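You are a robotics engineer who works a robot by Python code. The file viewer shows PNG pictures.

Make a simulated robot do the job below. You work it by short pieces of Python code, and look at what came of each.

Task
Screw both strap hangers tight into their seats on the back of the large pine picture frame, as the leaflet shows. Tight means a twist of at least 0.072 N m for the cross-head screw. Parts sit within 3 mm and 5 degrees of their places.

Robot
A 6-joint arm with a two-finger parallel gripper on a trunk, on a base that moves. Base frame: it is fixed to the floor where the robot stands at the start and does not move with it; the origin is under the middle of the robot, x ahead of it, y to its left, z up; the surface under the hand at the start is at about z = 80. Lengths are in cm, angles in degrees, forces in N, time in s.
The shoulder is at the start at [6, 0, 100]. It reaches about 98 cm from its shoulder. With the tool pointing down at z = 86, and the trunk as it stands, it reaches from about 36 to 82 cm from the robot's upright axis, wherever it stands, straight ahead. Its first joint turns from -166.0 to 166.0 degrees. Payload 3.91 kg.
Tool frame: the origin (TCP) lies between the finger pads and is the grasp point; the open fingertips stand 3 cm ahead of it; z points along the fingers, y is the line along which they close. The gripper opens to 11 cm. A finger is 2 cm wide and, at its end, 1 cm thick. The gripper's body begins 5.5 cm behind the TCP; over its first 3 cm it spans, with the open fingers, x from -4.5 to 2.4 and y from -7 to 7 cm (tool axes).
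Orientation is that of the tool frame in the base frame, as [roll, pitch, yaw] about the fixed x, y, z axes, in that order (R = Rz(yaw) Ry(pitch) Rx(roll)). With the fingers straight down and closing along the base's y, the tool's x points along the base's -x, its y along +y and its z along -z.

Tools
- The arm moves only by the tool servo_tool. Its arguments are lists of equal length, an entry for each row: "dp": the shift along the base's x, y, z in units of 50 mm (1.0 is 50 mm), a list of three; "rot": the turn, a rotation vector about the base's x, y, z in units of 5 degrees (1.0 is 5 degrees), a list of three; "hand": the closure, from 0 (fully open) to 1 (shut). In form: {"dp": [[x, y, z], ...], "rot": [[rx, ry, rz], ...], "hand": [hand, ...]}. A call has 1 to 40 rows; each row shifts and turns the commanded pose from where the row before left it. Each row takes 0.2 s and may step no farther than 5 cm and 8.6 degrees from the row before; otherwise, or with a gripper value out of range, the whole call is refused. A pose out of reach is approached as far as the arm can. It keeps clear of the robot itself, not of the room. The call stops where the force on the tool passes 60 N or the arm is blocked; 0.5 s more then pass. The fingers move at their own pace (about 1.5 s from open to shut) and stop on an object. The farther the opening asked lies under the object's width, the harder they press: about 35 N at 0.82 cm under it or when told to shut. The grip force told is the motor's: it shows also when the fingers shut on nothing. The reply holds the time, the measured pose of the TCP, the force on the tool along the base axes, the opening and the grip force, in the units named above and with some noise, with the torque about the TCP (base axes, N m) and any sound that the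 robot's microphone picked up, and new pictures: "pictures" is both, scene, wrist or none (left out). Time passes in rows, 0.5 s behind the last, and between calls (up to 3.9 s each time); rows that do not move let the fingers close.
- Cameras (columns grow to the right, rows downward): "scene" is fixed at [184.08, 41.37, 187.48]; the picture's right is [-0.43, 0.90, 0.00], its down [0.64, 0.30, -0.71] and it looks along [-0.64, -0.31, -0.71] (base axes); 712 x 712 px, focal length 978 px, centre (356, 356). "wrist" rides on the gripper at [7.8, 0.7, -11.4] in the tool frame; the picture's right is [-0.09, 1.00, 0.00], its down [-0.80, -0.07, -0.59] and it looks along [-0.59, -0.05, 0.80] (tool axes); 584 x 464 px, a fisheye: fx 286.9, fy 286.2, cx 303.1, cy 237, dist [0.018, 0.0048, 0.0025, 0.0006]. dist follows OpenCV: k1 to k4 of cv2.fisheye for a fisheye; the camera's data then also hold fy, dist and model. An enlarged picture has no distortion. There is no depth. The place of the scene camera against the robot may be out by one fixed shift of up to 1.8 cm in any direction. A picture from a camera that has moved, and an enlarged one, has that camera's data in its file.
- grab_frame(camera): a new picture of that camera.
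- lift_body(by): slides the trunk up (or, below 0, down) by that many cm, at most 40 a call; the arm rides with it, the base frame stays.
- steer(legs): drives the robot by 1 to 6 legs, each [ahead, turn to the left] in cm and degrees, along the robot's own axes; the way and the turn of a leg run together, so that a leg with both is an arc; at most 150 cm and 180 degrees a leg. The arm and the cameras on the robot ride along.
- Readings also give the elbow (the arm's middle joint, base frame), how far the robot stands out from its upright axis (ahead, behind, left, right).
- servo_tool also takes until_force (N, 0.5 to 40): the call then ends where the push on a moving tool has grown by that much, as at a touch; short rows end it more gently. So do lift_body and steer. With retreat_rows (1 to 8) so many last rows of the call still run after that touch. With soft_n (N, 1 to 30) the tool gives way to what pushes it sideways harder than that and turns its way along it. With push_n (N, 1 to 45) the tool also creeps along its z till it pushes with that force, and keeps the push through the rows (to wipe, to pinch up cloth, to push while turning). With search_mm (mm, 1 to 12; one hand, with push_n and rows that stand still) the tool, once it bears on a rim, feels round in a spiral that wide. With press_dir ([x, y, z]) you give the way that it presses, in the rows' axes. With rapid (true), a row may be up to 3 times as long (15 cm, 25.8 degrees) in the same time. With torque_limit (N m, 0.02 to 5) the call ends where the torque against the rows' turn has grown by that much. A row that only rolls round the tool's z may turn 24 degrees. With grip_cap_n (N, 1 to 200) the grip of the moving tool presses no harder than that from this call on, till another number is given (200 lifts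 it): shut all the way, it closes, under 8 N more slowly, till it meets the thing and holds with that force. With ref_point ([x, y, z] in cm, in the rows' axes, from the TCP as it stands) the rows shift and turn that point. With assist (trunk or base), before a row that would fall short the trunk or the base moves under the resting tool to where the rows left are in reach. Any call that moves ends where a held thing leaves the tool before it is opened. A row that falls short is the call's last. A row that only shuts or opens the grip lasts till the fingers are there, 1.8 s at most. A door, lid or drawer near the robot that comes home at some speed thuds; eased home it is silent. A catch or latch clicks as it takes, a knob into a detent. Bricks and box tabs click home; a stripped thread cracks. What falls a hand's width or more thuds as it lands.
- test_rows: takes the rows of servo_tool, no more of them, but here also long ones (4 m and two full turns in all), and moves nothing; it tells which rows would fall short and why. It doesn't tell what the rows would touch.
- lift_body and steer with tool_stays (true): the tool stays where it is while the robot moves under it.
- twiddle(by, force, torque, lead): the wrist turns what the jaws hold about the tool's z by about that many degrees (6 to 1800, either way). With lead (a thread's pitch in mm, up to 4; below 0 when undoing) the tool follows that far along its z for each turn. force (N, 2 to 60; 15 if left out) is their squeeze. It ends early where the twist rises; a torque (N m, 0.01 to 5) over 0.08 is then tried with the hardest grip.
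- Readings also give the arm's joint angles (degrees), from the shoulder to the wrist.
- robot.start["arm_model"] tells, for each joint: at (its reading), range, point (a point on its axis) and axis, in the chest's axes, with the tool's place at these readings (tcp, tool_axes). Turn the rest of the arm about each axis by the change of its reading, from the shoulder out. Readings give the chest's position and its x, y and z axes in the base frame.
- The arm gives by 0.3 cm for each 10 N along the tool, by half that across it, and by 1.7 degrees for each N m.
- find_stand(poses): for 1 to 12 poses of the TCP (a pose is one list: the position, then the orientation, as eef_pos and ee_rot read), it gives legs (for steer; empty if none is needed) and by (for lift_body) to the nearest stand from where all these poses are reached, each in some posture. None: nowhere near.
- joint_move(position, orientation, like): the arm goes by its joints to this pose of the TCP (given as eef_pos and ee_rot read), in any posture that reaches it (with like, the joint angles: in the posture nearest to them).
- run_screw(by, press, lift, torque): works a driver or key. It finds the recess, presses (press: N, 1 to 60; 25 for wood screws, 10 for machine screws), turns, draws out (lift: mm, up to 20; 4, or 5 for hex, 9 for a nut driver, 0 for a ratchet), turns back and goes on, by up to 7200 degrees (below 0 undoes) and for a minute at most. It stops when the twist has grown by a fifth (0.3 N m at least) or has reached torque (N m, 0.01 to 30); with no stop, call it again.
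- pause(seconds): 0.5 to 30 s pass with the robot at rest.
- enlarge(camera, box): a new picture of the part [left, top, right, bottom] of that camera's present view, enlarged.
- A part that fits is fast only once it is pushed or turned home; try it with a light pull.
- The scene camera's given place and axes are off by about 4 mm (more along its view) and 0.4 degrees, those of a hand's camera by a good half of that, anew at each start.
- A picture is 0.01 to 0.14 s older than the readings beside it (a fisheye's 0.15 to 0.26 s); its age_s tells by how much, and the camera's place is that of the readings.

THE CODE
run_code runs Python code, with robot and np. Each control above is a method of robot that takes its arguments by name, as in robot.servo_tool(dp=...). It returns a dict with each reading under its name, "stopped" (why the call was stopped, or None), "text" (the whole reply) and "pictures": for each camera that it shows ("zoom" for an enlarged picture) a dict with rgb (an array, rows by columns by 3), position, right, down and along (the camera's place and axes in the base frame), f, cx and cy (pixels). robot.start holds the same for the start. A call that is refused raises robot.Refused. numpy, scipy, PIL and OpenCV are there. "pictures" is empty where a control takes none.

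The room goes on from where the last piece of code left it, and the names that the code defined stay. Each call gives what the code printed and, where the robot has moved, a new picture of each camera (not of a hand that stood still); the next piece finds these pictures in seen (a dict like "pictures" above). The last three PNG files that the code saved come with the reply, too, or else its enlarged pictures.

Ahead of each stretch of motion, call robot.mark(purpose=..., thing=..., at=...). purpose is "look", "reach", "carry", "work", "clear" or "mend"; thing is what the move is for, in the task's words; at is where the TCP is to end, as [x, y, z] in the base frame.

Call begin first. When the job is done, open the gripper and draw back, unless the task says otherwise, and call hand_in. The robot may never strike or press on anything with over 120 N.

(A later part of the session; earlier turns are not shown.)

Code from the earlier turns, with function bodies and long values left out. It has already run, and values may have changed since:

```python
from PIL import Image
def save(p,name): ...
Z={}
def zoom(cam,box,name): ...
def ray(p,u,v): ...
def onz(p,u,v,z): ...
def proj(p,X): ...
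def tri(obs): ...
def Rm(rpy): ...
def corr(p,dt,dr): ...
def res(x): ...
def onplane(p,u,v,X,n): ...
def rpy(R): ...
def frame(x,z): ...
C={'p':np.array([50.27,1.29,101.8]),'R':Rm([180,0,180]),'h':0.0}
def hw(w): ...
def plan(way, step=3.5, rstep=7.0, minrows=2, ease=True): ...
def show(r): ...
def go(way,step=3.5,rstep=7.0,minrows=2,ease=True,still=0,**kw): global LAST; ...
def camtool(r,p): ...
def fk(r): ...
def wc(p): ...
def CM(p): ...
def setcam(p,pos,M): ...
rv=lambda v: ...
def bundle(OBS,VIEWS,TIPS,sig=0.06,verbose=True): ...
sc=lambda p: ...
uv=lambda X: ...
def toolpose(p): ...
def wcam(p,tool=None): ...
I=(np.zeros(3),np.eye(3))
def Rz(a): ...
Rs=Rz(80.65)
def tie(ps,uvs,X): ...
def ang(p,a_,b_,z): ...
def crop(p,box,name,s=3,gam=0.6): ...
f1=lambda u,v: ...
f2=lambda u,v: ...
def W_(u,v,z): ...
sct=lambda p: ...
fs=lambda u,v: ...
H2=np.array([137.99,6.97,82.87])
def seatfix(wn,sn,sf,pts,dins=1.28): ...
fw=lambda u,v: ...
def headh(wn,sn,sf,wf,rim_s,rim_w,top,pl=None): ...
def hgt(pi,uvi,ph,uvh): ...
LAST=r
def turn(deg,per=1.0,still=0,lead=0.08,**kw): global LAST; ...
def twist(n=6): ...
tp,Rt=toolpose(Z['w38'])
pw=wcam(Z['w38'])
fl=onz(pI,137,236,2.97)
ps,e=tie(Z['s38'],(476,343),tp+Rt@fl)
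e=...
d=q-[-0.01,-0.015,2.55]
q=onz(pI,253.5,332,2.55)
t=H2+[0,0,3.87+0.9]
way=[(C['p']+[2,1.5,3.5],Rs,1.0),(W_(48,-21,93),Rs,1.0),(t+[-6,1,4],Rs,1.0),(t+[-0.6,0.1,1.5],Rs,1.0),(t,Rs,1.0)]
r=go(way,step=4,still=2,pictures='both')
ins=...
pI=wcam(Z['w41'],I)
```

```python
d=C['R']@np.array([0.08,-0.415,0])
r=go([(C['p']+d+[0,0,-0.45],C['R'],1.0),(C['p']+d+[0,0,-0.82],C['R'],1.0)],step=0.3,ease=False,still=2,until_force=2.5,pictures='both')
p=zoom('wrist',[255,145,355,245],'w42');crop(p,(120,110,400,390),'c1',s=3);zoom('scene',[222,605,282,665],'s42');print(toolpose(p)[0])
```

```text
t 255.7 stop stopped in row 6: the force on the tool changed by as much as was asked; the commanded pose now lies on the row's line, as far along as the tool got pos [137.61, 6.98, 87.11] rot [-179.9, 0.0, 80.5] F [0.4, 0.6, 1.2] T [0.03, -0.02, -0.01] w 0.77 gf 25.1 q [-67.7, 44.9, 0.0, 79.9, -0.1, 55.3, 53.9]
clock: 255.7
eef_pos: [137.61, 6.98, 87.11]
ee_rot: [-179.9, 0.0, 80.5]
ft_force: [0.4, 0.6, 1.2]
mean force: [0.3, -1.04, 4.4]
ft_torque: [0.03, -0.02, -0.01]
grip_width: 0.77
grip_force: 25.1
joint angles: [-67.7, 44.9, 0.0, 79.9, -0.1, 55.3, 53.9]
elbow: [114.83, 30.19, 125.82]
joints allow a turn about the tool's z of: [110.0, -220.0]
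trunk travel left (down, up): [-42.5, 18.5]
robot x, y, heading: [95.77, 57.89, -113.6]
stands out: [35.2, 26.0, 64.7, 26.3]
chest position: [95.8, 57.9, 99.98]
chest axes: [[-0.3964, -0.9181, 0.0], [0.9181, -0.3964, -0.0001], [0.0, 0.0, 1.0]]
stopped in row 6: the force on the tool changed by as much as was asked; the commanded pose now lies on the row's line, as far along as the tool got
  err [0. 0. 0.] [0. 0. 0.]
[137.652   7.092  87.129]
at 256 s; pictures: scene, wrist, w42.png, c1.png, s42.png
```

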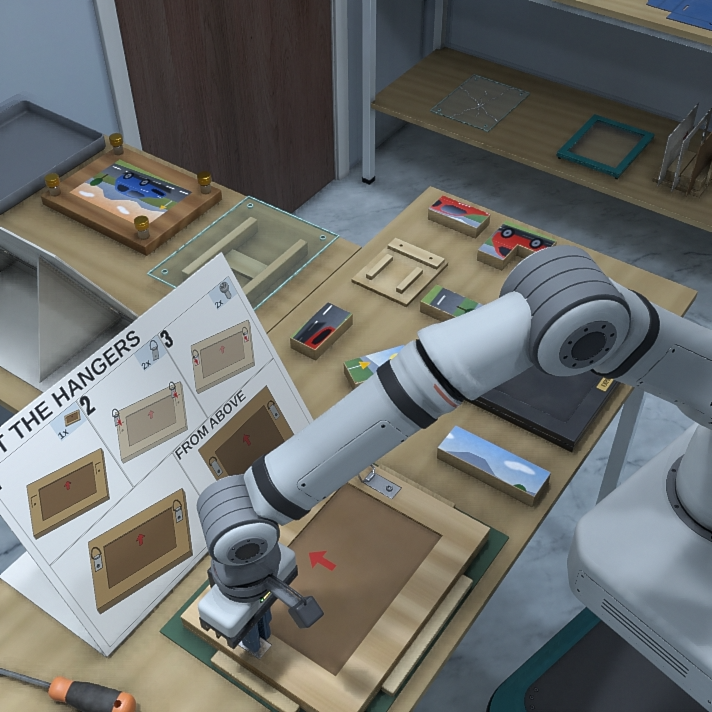

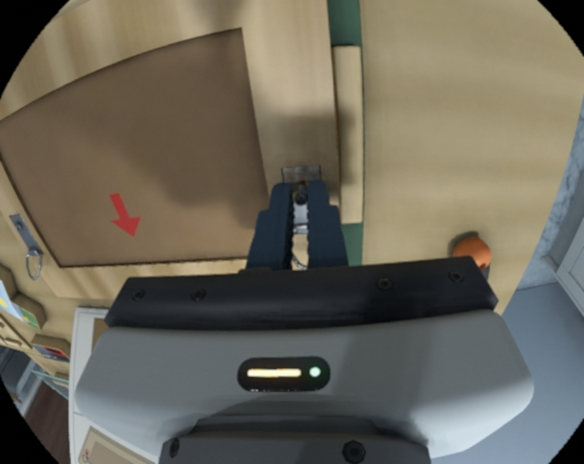

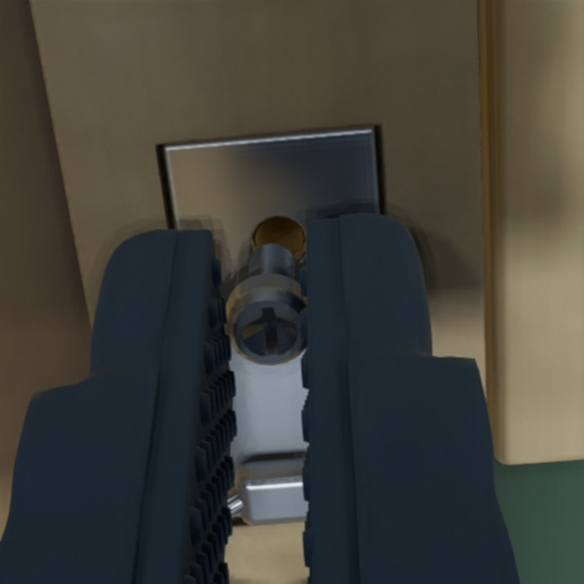

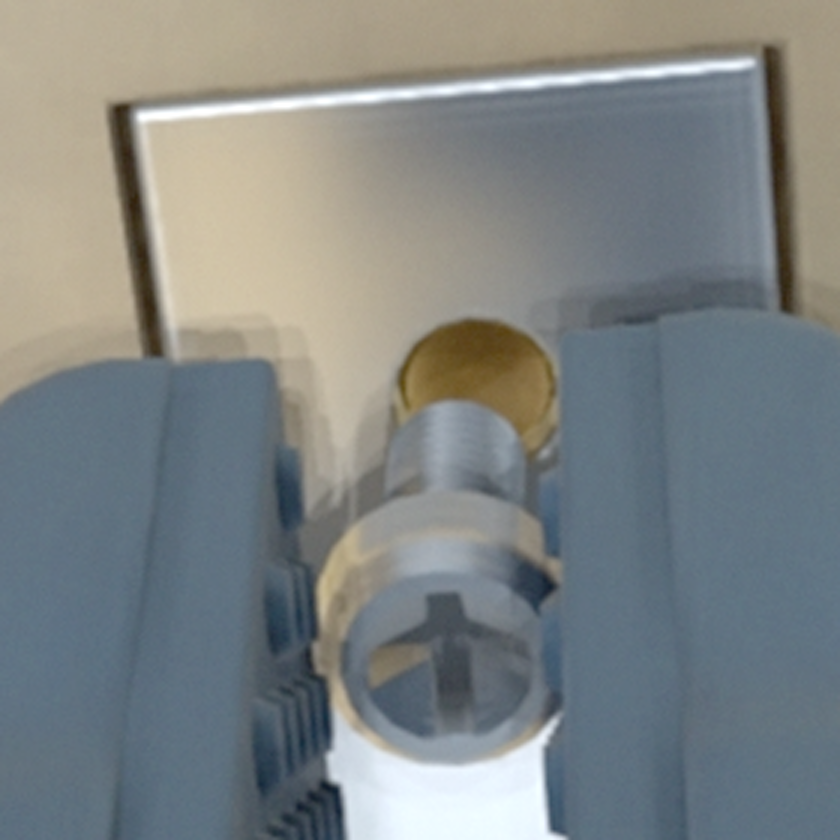

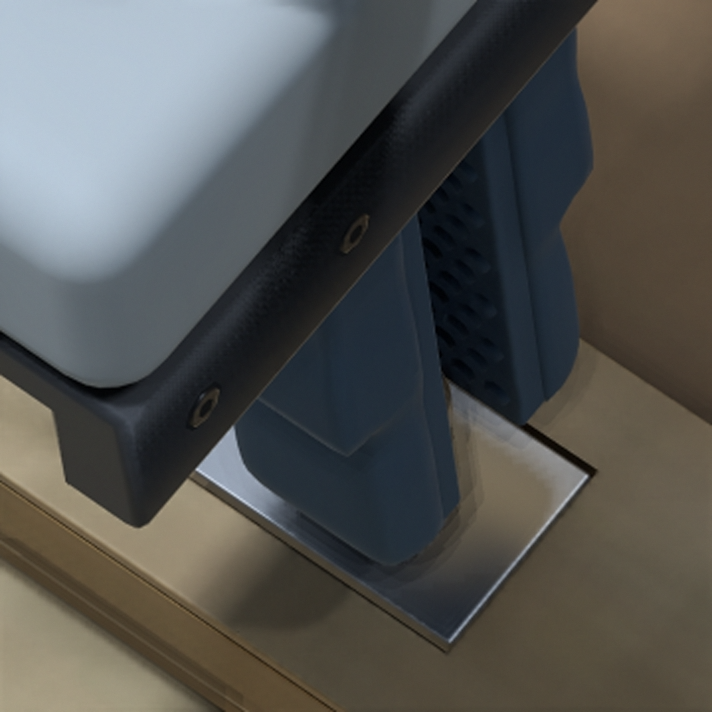

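```python
ins=seatfix('w42','s42',(522,428),[((599,471),fw(108,104)),((447,654),fw(780,45)),((589,471),fw(133,121)),((446,643),fw(758,62))]);print(ins)
pI=wcam(Z['w42'],I)
for z in(4.15,4.25,4.35):print(z,'hole',onz(pI,*fw(478,398),z),'tip rim',onz(pI,*fw(456,401),z-0.06))
print('top',onz(pI,*fw(449,667),2.55))
```

```text
[136.839   8.614  82.92 ] [ 1.365 -1.045  4.211] [0.003, 0.003]
[139.102   8.189  82.802] [1.32  1.257 4.325] [0.0, 0.0]
[136.914   8.554  82.99 ] [ 1.319 -0.961  4.142] [0.009, 0.009]
[139.013   8.138  82.809] [1.255 1.178 4.318] [0.013, 0.013]
[0.062 0.106 4.268]
4.15 hole [0.187 0.115 4.15 ] tip rim [0.212 0.04  4.09 ]
4.25 hole [0.139 0.11  4.25 ] tip rim [0.164 0.034 4.19 ]
4.35 hole [0.091 0.106 4.35 ] tip rim [0.115 0.029 4.29 ]
top [0.003 0.004 2.55 ]
at 256 s; pictures: none, as the robot has not moved
```

```python
d=C['R']@np.array([0.105,0.085,0]);p0=C['p'].copy()
r=go([(p0+d*0.5+[0,0,0.12],C['R'],1.0),(p0+d+[0,0,0.1],C['R'],1.0),(p0+d+[0,0,-1.1],C['R'],1.0)],step=0.1,ease=False,until_force=3,pictures='both')
p=zoom('wrist',[255,145,355,245],'w43');crop(p,(120,110,400,390),'c1',s=3);zoom('scene',[222,605,282,665],'s43');print(toolpose(p)[0])
```

```text
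t 258.9 stop stopped in row 14: the force on the tool changed by as much as was asked; the commanded pose now lies on the row's line, as far along as the tool got pos [137.7, 7.01, 86.26] rot [-179.9, 0.0, 80.5] F [0.2, 0.8, -1.6] T [0.01, -0.03, 0.0] w 0.79 gf 25.9 q [-67.9, 45.5, 0.0, 80.2, -0.1, 54.5, 54.1]
clock: 258.9
eef_pos: [137.7, 7.01, 86.26]
ee_rot: [-179.9, 0.0, 80.5]
ft_force: [0.2, 0.8, -1.6]
ft_torque: [0.01, -0.03, 0.0]
grip_width: 0.79
grip_force: 25.9
joint angles: [-67.9, 45.5, 0.0, 80.2, -0.1, 54.5, 54.1]
elbow: [115.27, 30.27, 125.13]
joints allow a turn about the tool's z of: [110.0, -220.0]
trunk travel left (down, up): [-42.5, 18.5]
robot x, y, heading: [95.77, 57.89, -113.6]
stands out: [35.1, 26.0, 64.8, 26.3]
chest position: [95.81, 57.89, 99.98]
chest axes: [[-0.3964, -0.9181, -0.0001], [0.9181, -0.3964, -0.0002], [0.0002, -0.0002, 1.0]]
stopped in row 14: the force on the tool changed by as much as was asked; the commanded pose now lies on the row's line, as far along as the tool got
  err [0. 0. 0.] [0. 0. 0.]
[137.829   7.016  86.334]
at 259 s; pictures: scene, wrist, w43.png, c1.png, s43.png
```

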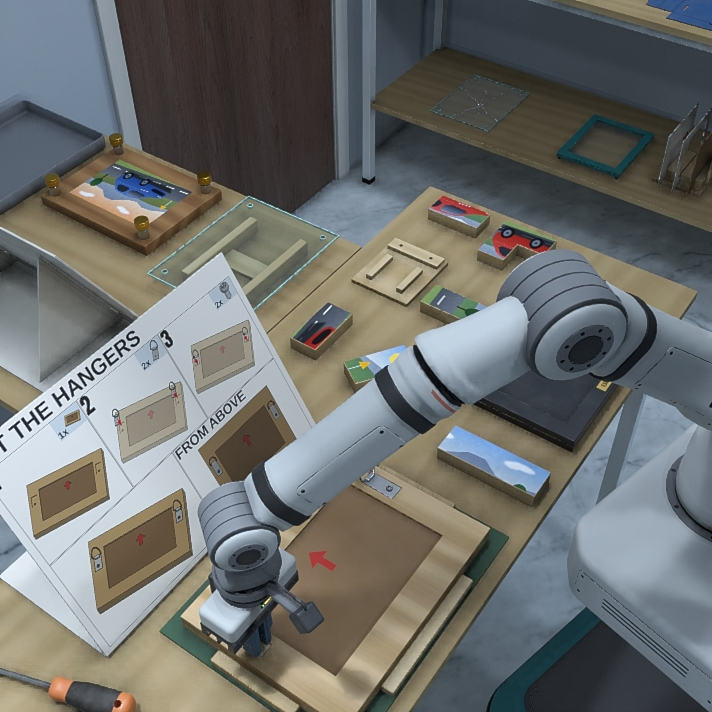

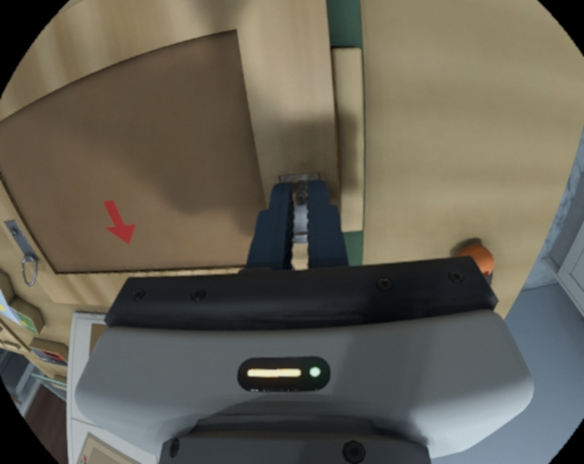

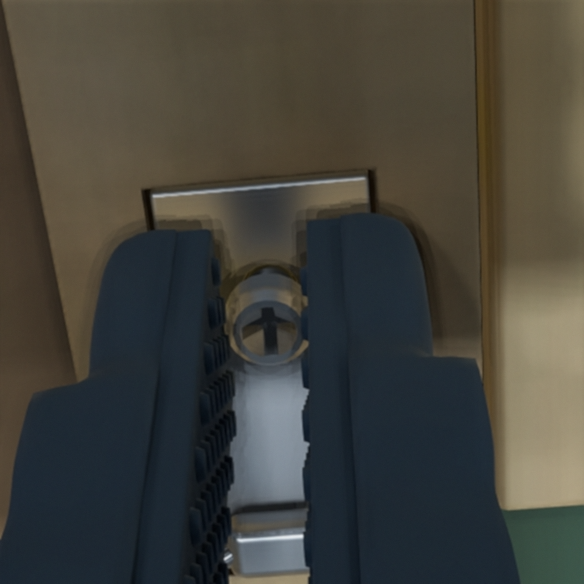

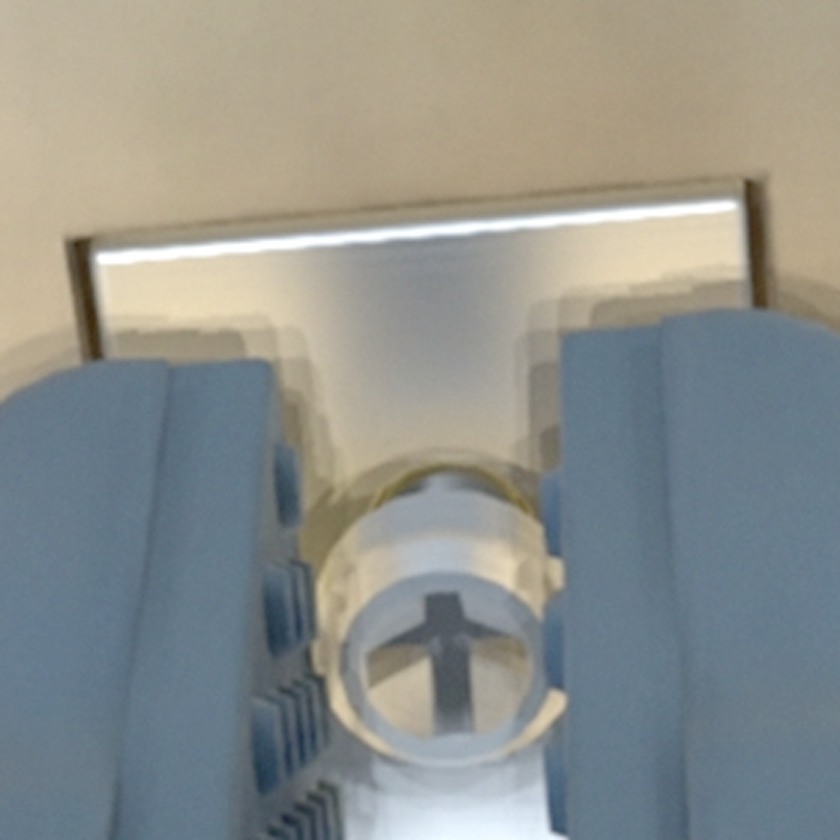

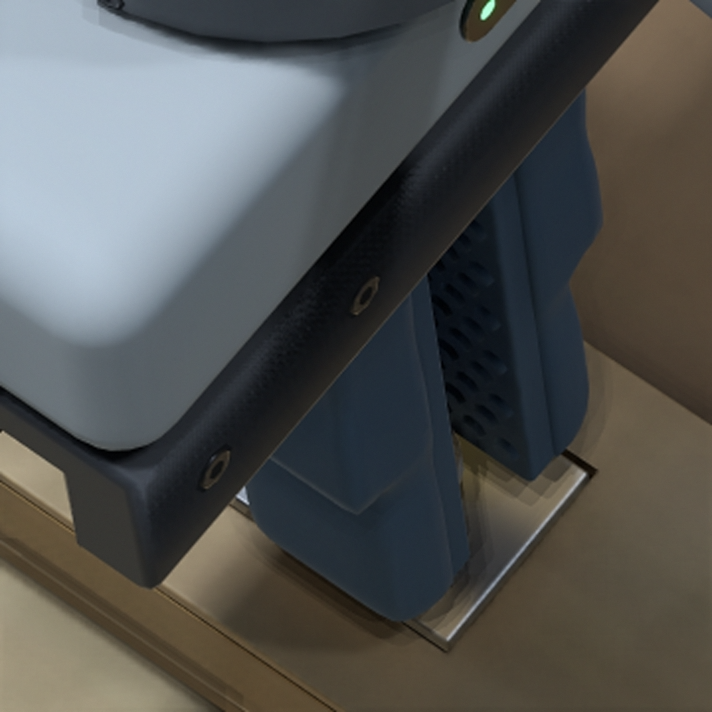

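```python
robot.mark(purpose='work',thing='second cross-head screw',at=(H2+[0,0,3.1]).tolist())
C['R']=Rz(80.5)
def rowsum(parts):
    out=dict(dp=[],rot=[],hand=[])
    for dp,ang,h,n in parts:
        for i in range(n): out['dp'].append((np.array(dp,float)/n/5).tolist());out['rot'].append([0,0,-ang/n/5]);out['hand'].append(h)
    return out
def run(parts,**kw):
    global LAST
    r=robot.servo_tool(**rowsum(parts),**kw);LAST=r;show(r)
    if r['stopped']: print(r['text']);C.update(R=Rm(r['ee_rot']),p=np.array(r['eef_pos']))
    else:
        for dp,ang,h,n in parts: C.update(p=C['p']+dp,R=rv([0,0,-ang])@C['R'])
    C['h']=parts[-1][2];return r
Zr=[0,0,0];op=hw(1.7)
r=run([([0,0,-0.06],0,1.0,1),(Zr,100,1.0,6),(Zr,0,1.0,1),(Zr,0,op,1),([0,0,0.1],0,op,1),(Zr,-300,op,14),(Zr,0,op,1)],grip_cap_n=15,pictures='both')
p=zoom('wrist',[255,145,355,245],'w44');crop(p,(120,110,400,390),'c1',s=3);zoom('scene',[222,605,282,665],'s44');
```

```text
t 264.4 stop None pos [137.68, 6.98, 86.3] rot [179.9, 0.1, -79.0] F [0.4, -0.3, -0.8] T [-0.01, -0.01, 0.01] w 1.7 gf 0.0 q [-67.8, 45.5, 0.0, 80.0, -0.1, 54.7, -146.4]
at 264 s; pictures: scene, wrist, w44.png, c1.png, s44.png
```

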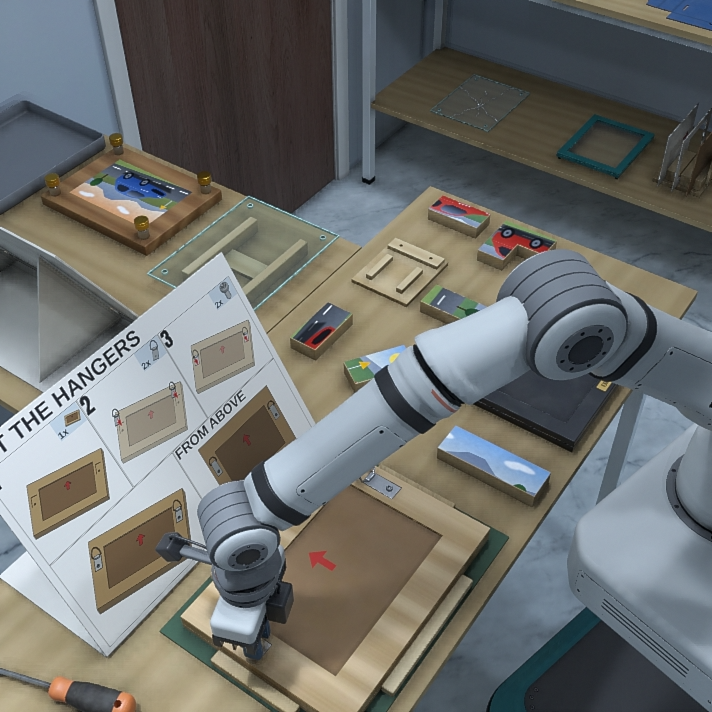

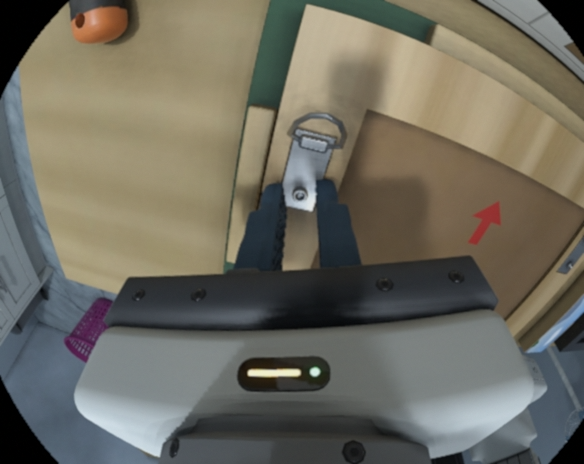

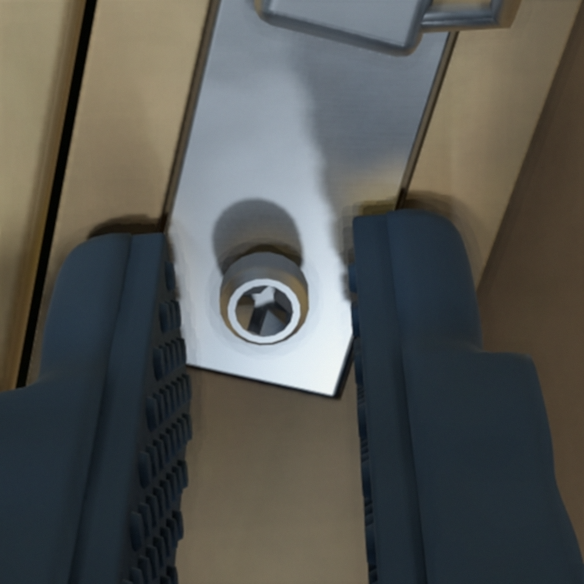

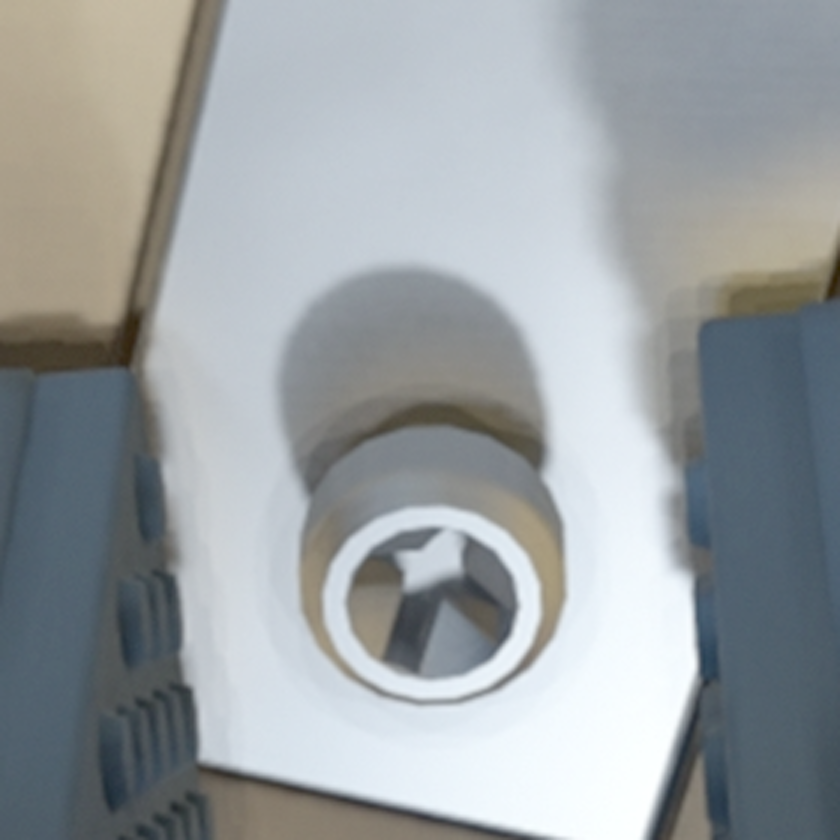

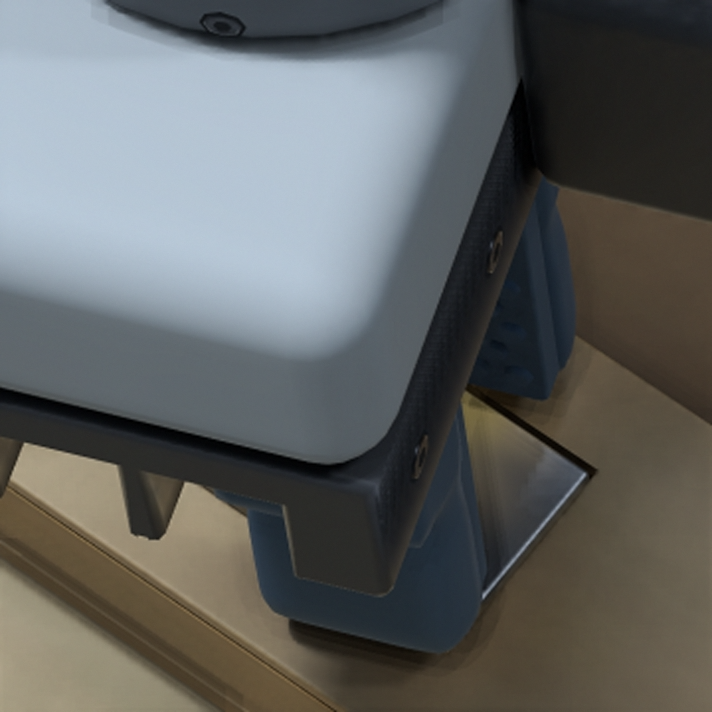

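```python
tp,Rt=toolpose(Z['w44']);pI=wcam(Z['w44'],I);pw=wcam(Z['w44']);print(tp,rpy(Rt))
ps,e=tie(Z['s44'],(547,400),tp+Rt@np.array([-0.96,0.92,2.97]));print(e)
X,e=tri([(ps,589,471),(pw,335,395)]);print('plate corner',Rt.T@(X-tp),e)
for z in(3.35,3.45,3.55):
    a_,b_=onz(pI,187,365,z),onz(pI,335,395,z);e=(a_-b_)/np.linalg.norm(a_-b_);n=np.array([-e[1],e[0],0]);n*=np.sign(n[0])
    ax=b_+e*1.09+n*1.17;o_,d_=ray(pI,*fw(432,603));X=o_+d_*(ax[0]-o_[0])/d_[0];print(z,ax,X,z-X[2])
```

```text
[137.731   7.003  86.337] [179.827   0.288 -79.079]
[-0.168  0.064  0.056]
plate corner [-1.432  0.597  3.605] [0.025, 0.025]
3.35 [ 0.195 -0.081  3.35 ] [ 0.195 -0.034  2.642] 0.7082848758376223
3.45 [ 0.134 -0.083  3.45 ] [ 0.134 -0.041  2.755] 0.6946002997559271
3.55 [ 0.074 -0.085  3.55 ] [ 0.074 -0.048  2.869] 0.6809157236742331
at 264 s; pictures: none, as the robot has not moved
```

```python
def stroke(d0=Zr,back=True,**kw):
    parts=[(d0,0,C['h'],1)] if np.any(d0) else []
    parts+=[(Zr,0,1.0,1),(Zr,148,1.0,7),([0,0,-0.06],4,1.0,1),(Zr,148,1.0,7),(Zr,0,1.0,1),(Zr,0,op,1)]
    if back: parts+=[(Zr,-300,op,14),(Zr,0,op,1)]
    return run(parts,**kw)
r=stroke(C['R']@np.array([0.11,-0.03,0])+[0,0,-0.11],pictures='both')
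p=zoom('wrist',[255,145,355,245],'w45')
r=stroke(pictures='both')
p=zoom('wrist',[255,145,355,245],'w46');zoom('scene',[222,605,282,665],'s46');
```

```text
t 272.2 stop None pos [137.71, 7.02, 86.21] rot [179.8, 0.1, -79.2] F [-0.6, 0.4, 0.5] T [0.01, -0.02, 0.04] w 1.66 gf 0.0 q [-67.8, 45.7, 0.0, 80.0, 0.0, 54.4, -146.2]
t 280.0 stop None pos [137.81, 6.94, 86.11] rot [-179.8, 0.2, -79.1] F [0.5, 0.4, 0.1] T [0.01, 0.0, -0.01] w 1.66 gf 0.0 q [-67.8, 45.8, 0.0, 79.9, 0.2, 54.3, -146.7]
at 280 s; pictures: scene, wrist, w45.png, w46.png, s46.png
```

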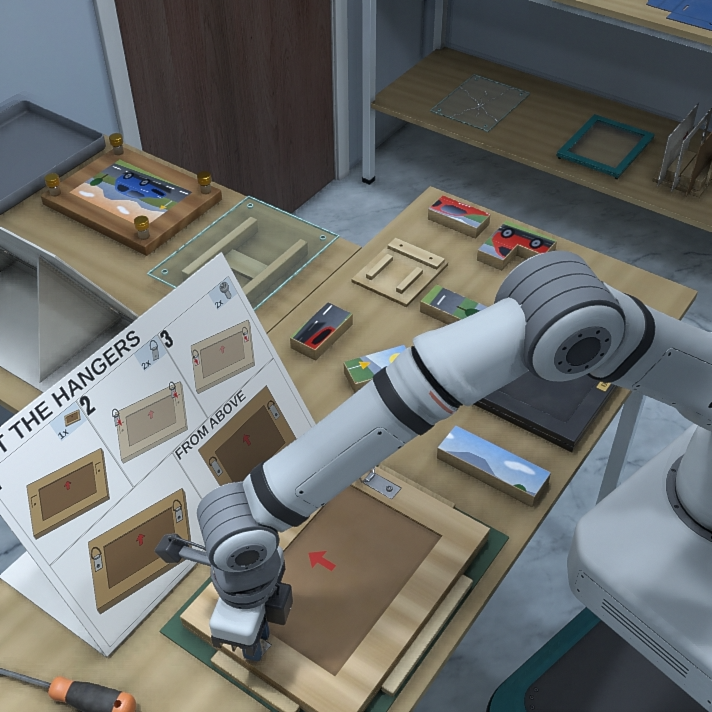

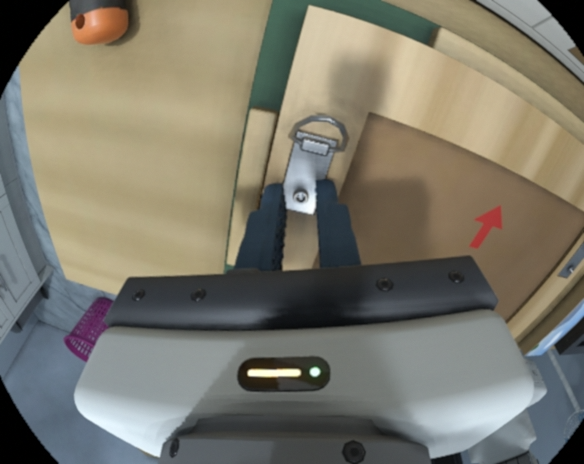

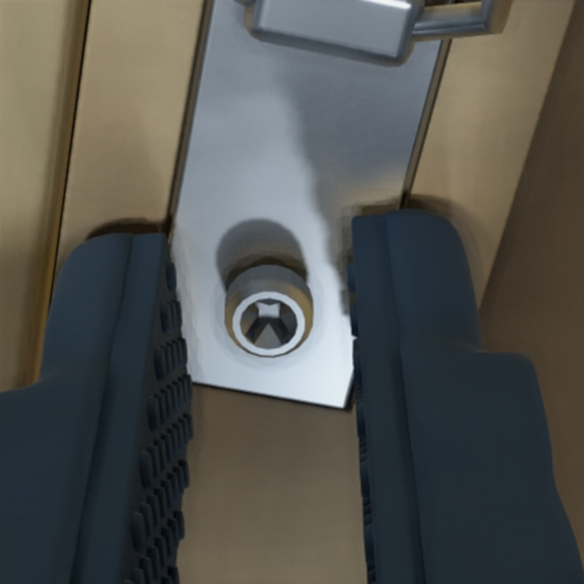

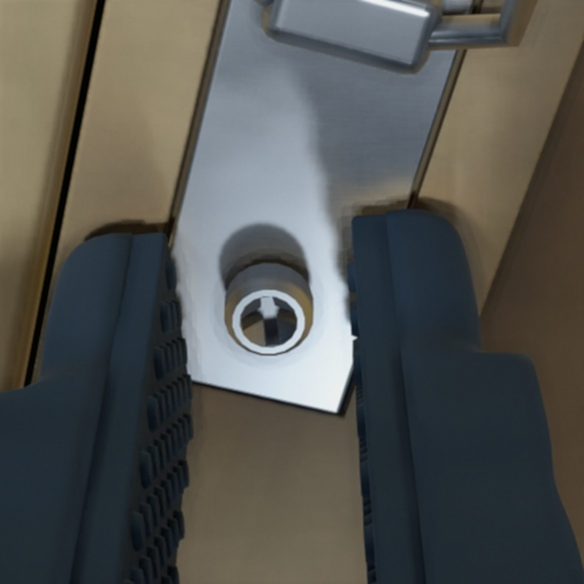

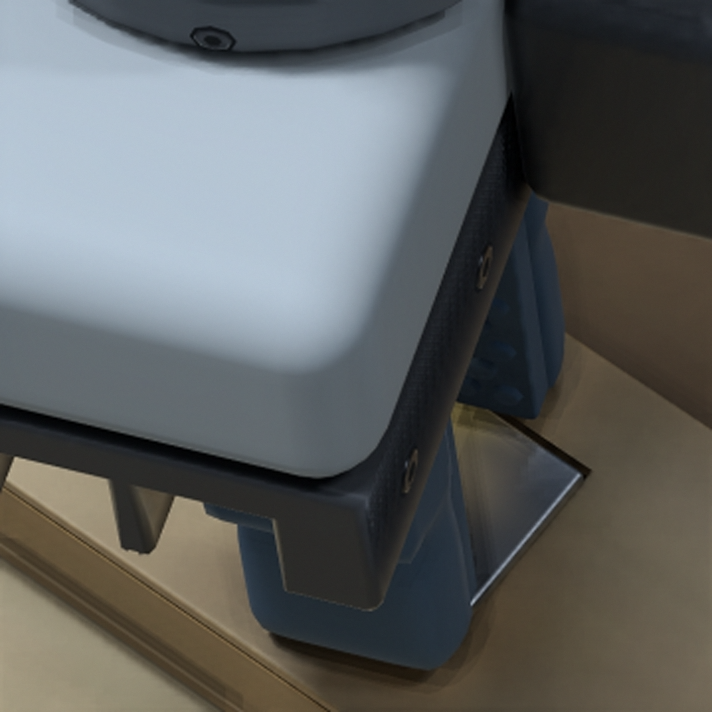

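```python
r=stroke(pictures='both')
p=zoom('wrist',[255,145,355,245],'w47')
r=stroke(pictures='both')
p=zoom('wrist',[255,145,355,245],'w48');crop(p,(120,170,400,450),'c1',s=3)
```

```text
t 287.9 stop None pos [137.72, 6.96, 86.03] rot [180.0, 0.0, -79.2] F [0.2, 0.3, -0.4] T [0.01, -0.02, -0.02] w 1.71 gf 0.1 q [-67.8, 45.8, 0.0, 80.0, 0.0, 54.4, -146.3]
t 296.0 stop None pos [137.9, 7.04, 86.0] rot [180.0, -0.1, -79.2] F [0.2, -1.1, 0.2] T [0.02, 0.06, -0.01] w 1.68 gf 0.0 q [-67.8, 45.8, 0.0, 80.0, -0.1, 54.2, -146.2]
at 296 s; pictures: scene, wrist, w47.png, w48.png, c1.png
```

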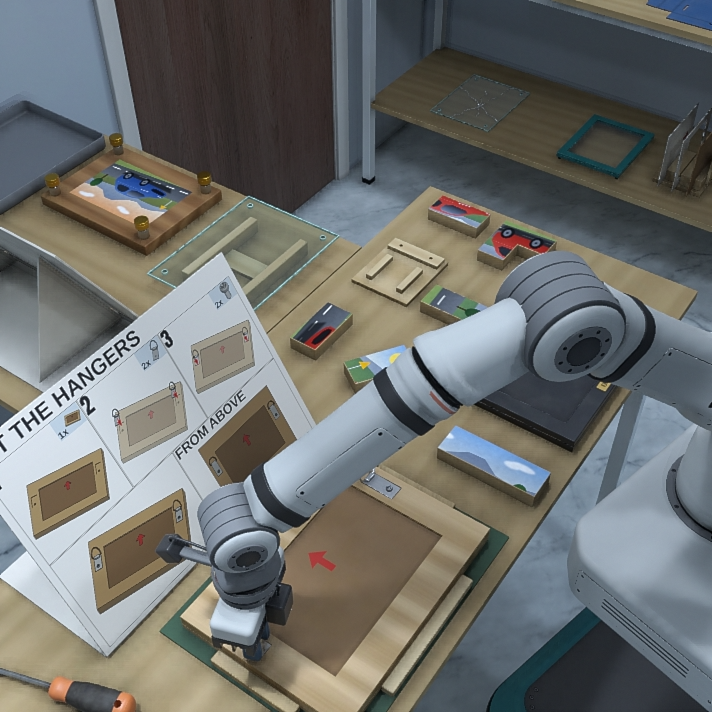

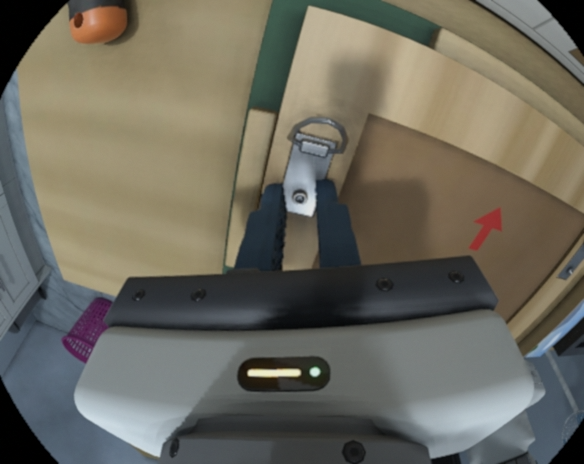

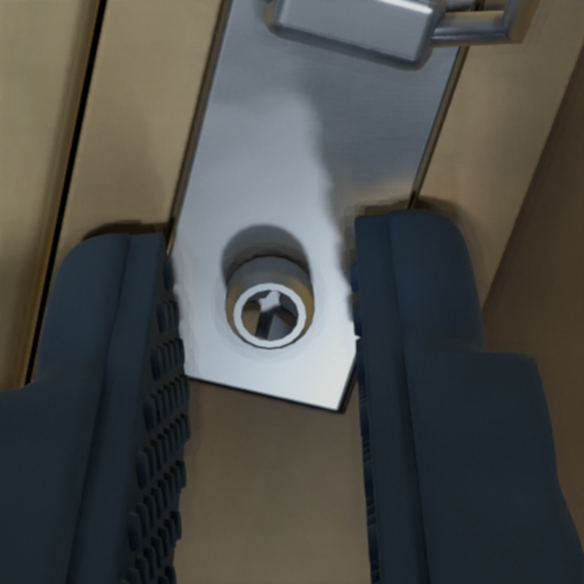

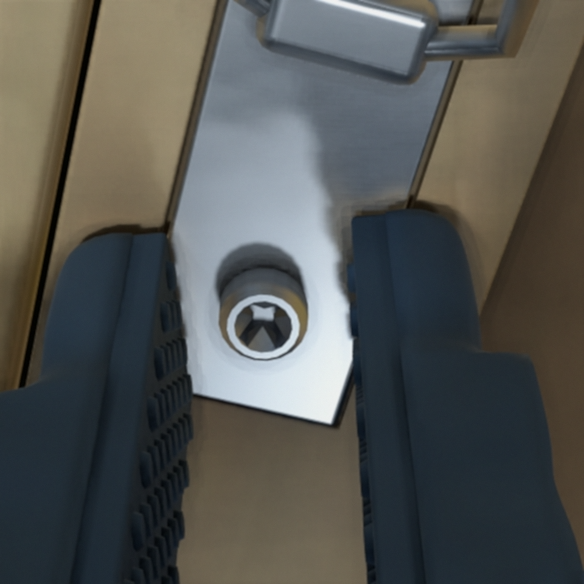

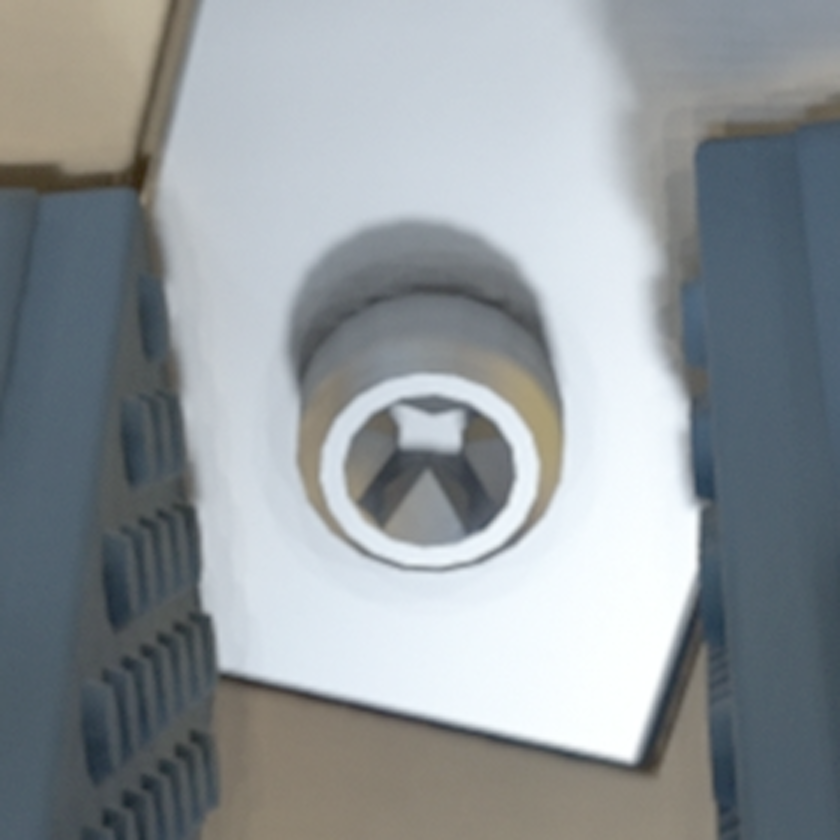

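```python
r=stroke(C['R']@np.array([0.0,-0.03,0])+[0,0,0.005],pictures='both')
p=zoom('wrist',[255,145,355,245],'w49');crop(p,(120,170,400,450),'c1',s=3)
```

```text
t 303.9 stop None pos [137.86, 6.93, 85.92] rot [179.9, 0.1, -79.0] F [0.2, -0.2, 0.4] T [-0.03, -0.01, -0.02] w 1.73 gf 0.1 q [-67.7, 46.0, 0.0, 79.9, 0.0, 54.3, -146.6]
at 304 s; pictures: scene, wrist, w49.png, c1.png
```

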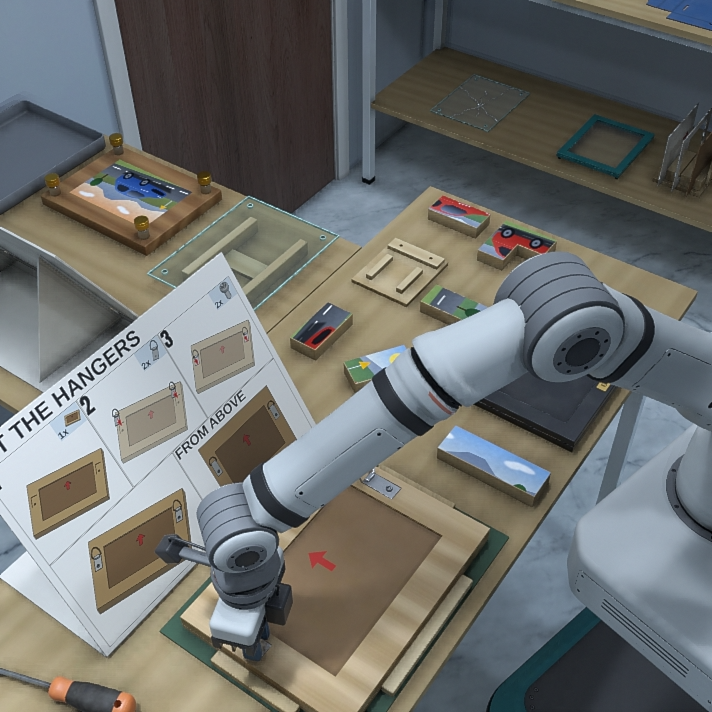

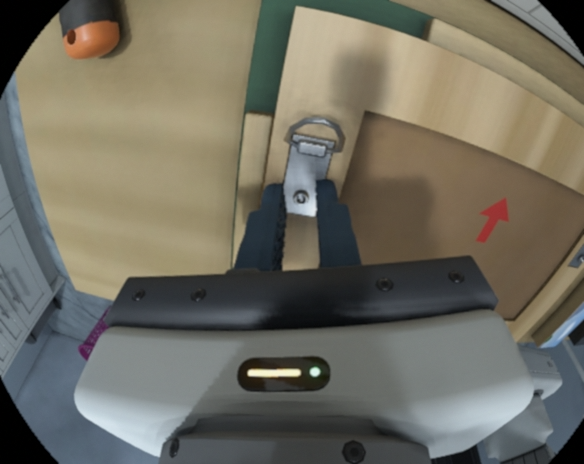

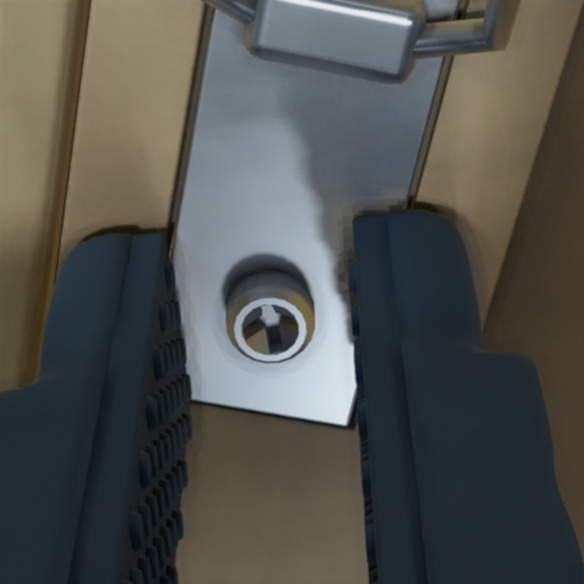

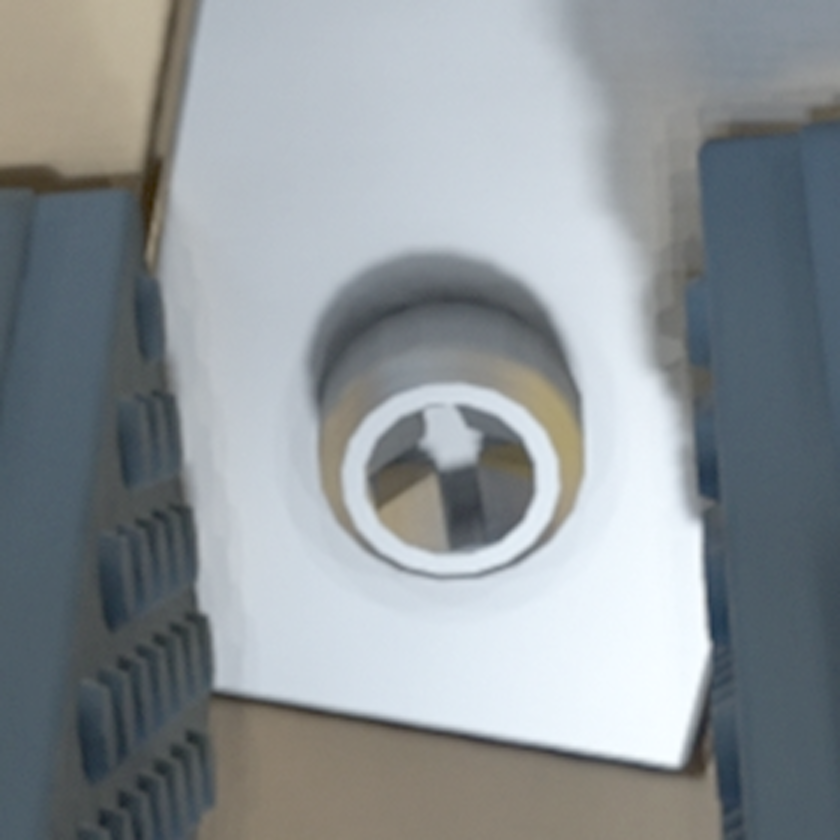

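```python
r=run([(Zr,0,1.0,1),(Zr,0,1.0,1)],grip_cap_n=200,pictures='both')
p=zoom('wrist',[255,145,355,245],'w50');crop(p,(190,240,350,400),'c0',s=3)
r=turn(70,per=7.0,lead=0.04,torque_limit=0.13,pictures='both')
p=zoom('wrist',[255,145,355,245],'w51');crop(p,(190,240,350,400),'c1',s=3)
if not r['stopped']:
    r=turn(70,per=7.0,lead=0.0,torque_limit=0.13,pictures='both')
    p=zoom('wrist',[255,145,355,245],'w52');crop(p,(190,240,350,400),'c2',s=3)
    Image.fromarray(np.hstack([np.array(Image.open(f'c{i}.png')) for i in range(3)])).save('c3.png')
```

```text
t 304.9 stop None pos [137.75, 6.95, 86.05] rot [179.9, 0.1, -79.1] F [-0.2, 0.8, 0.4] T [0.0, -0.03, 0.05] w 0.79 gf 35.3 q [-67.8, 46.0, 0.0, 79.8, 0.0, 54.4, -146.5]
t 307.3 stop None pos [137.7, 6.99, 86.03] rot [179.9, -0.3, -149.2] F [-3.1, -1.4, 1.5] T [-0.01, 0.05, 0.0] w 0.79 gf 35.1 q [-67.9, 45.9, 0.0, 80.1, -0.4, 54.1, -76.0]
t 309.7 stop None pos [137.8, 7.01, 85.91] rot [180.0, -0.1, 140.7] F [0.5, 0.3, 0.1] T [0.01, -0.02, 0.04] w 0.79 gf 35.2 q [-67.8, 45.9, 0.0, 80.1, -0.1, 54.1, -6.2]
at 310 s; pictures: scene, wrist, w52.png, c2.png, c3.png
```

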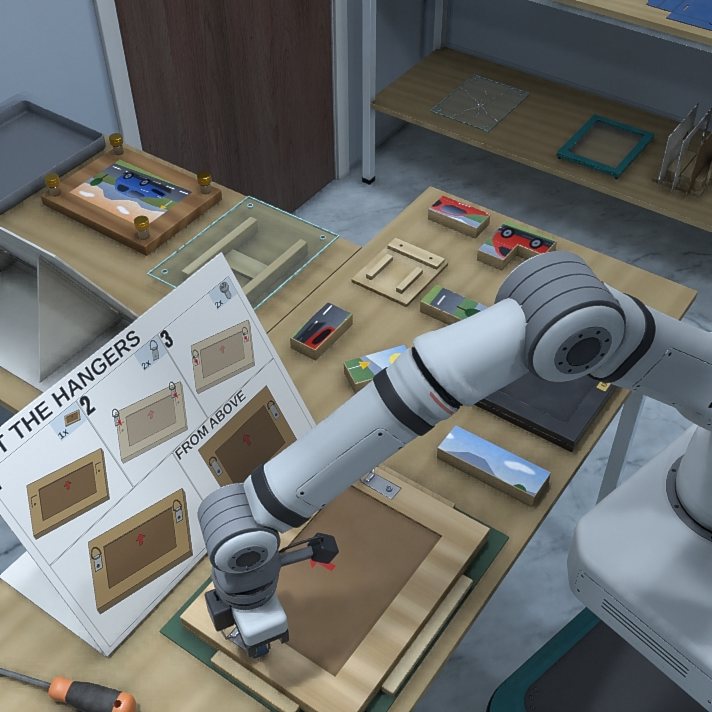

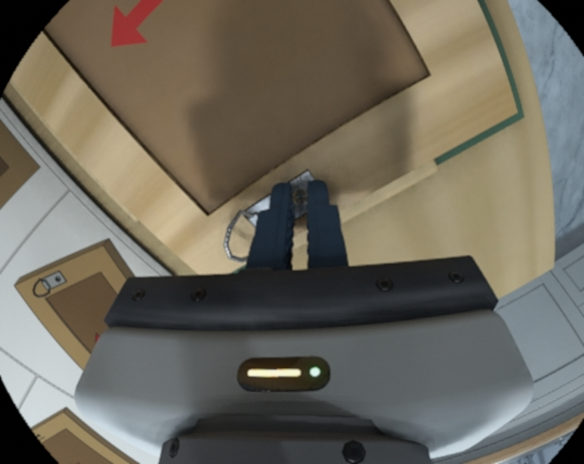

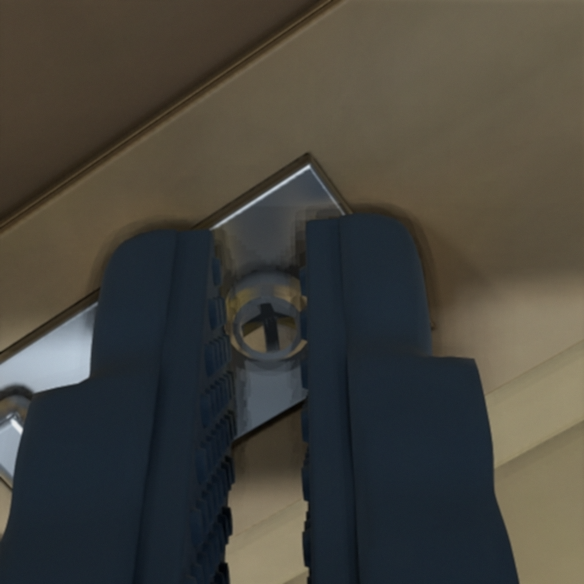

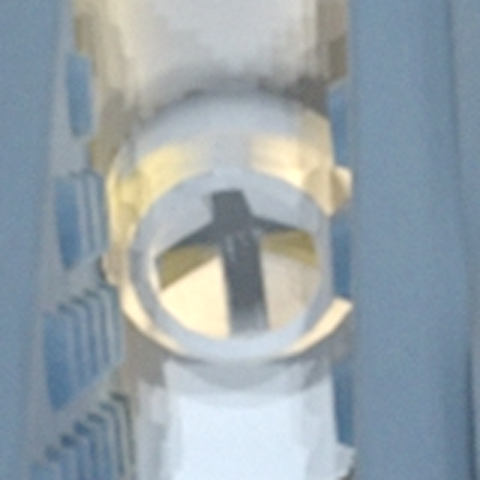

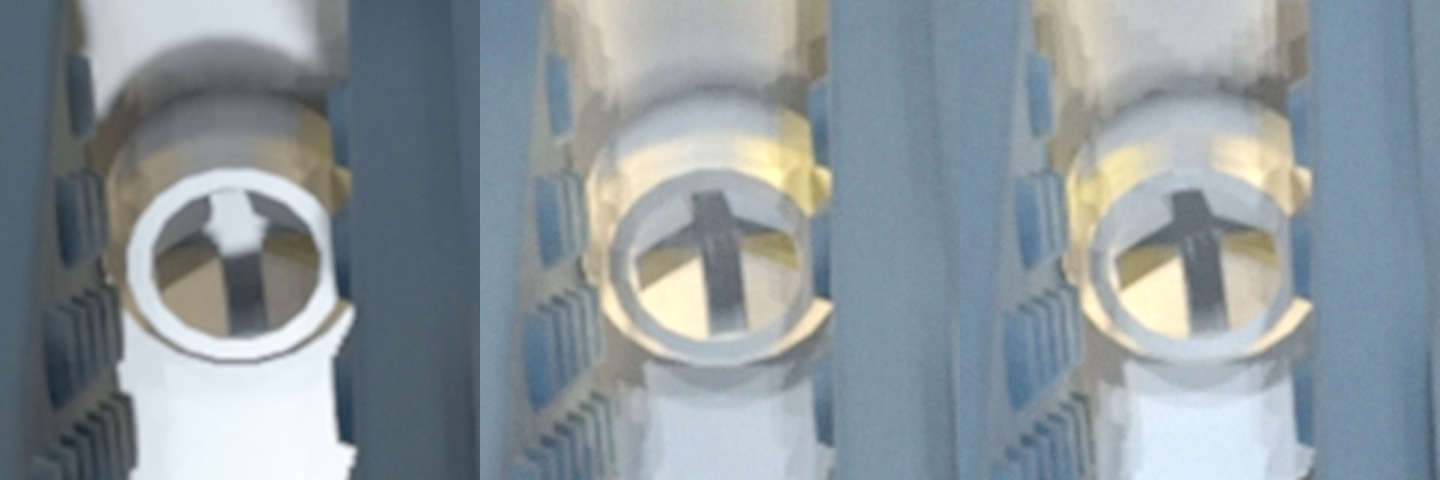

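```python
ims=[]
def cross_img(p):
    crop(p,(190,240,350,400),'tmp',s=3);return np.array(Image.open('tmp.png'))
r=turn(78,per=6.0,lead=0.04,torque_limit=0.13,pictures='both')
ims.append(cross_img(zoom('wrist',[255,145,355,245],'w53')))
Image.fromarray(np.hstack(ims)).save('c3.png')
```

```text
t 312.6 stop None pos [137.84, 6.99, 85.9] rot [179.9, 0.0, 62.8] F [2.1, -1.8, 0.3] T [-0.05, -0.05, -0.01] w 0.73 gf 35.2 q [-67.8, 45.9, 0.0, 80.1, 0.0, 54.1, 71.7]
at 313 s; pictures: scene, wrist, w53.png, tmp.png, c3.png
```

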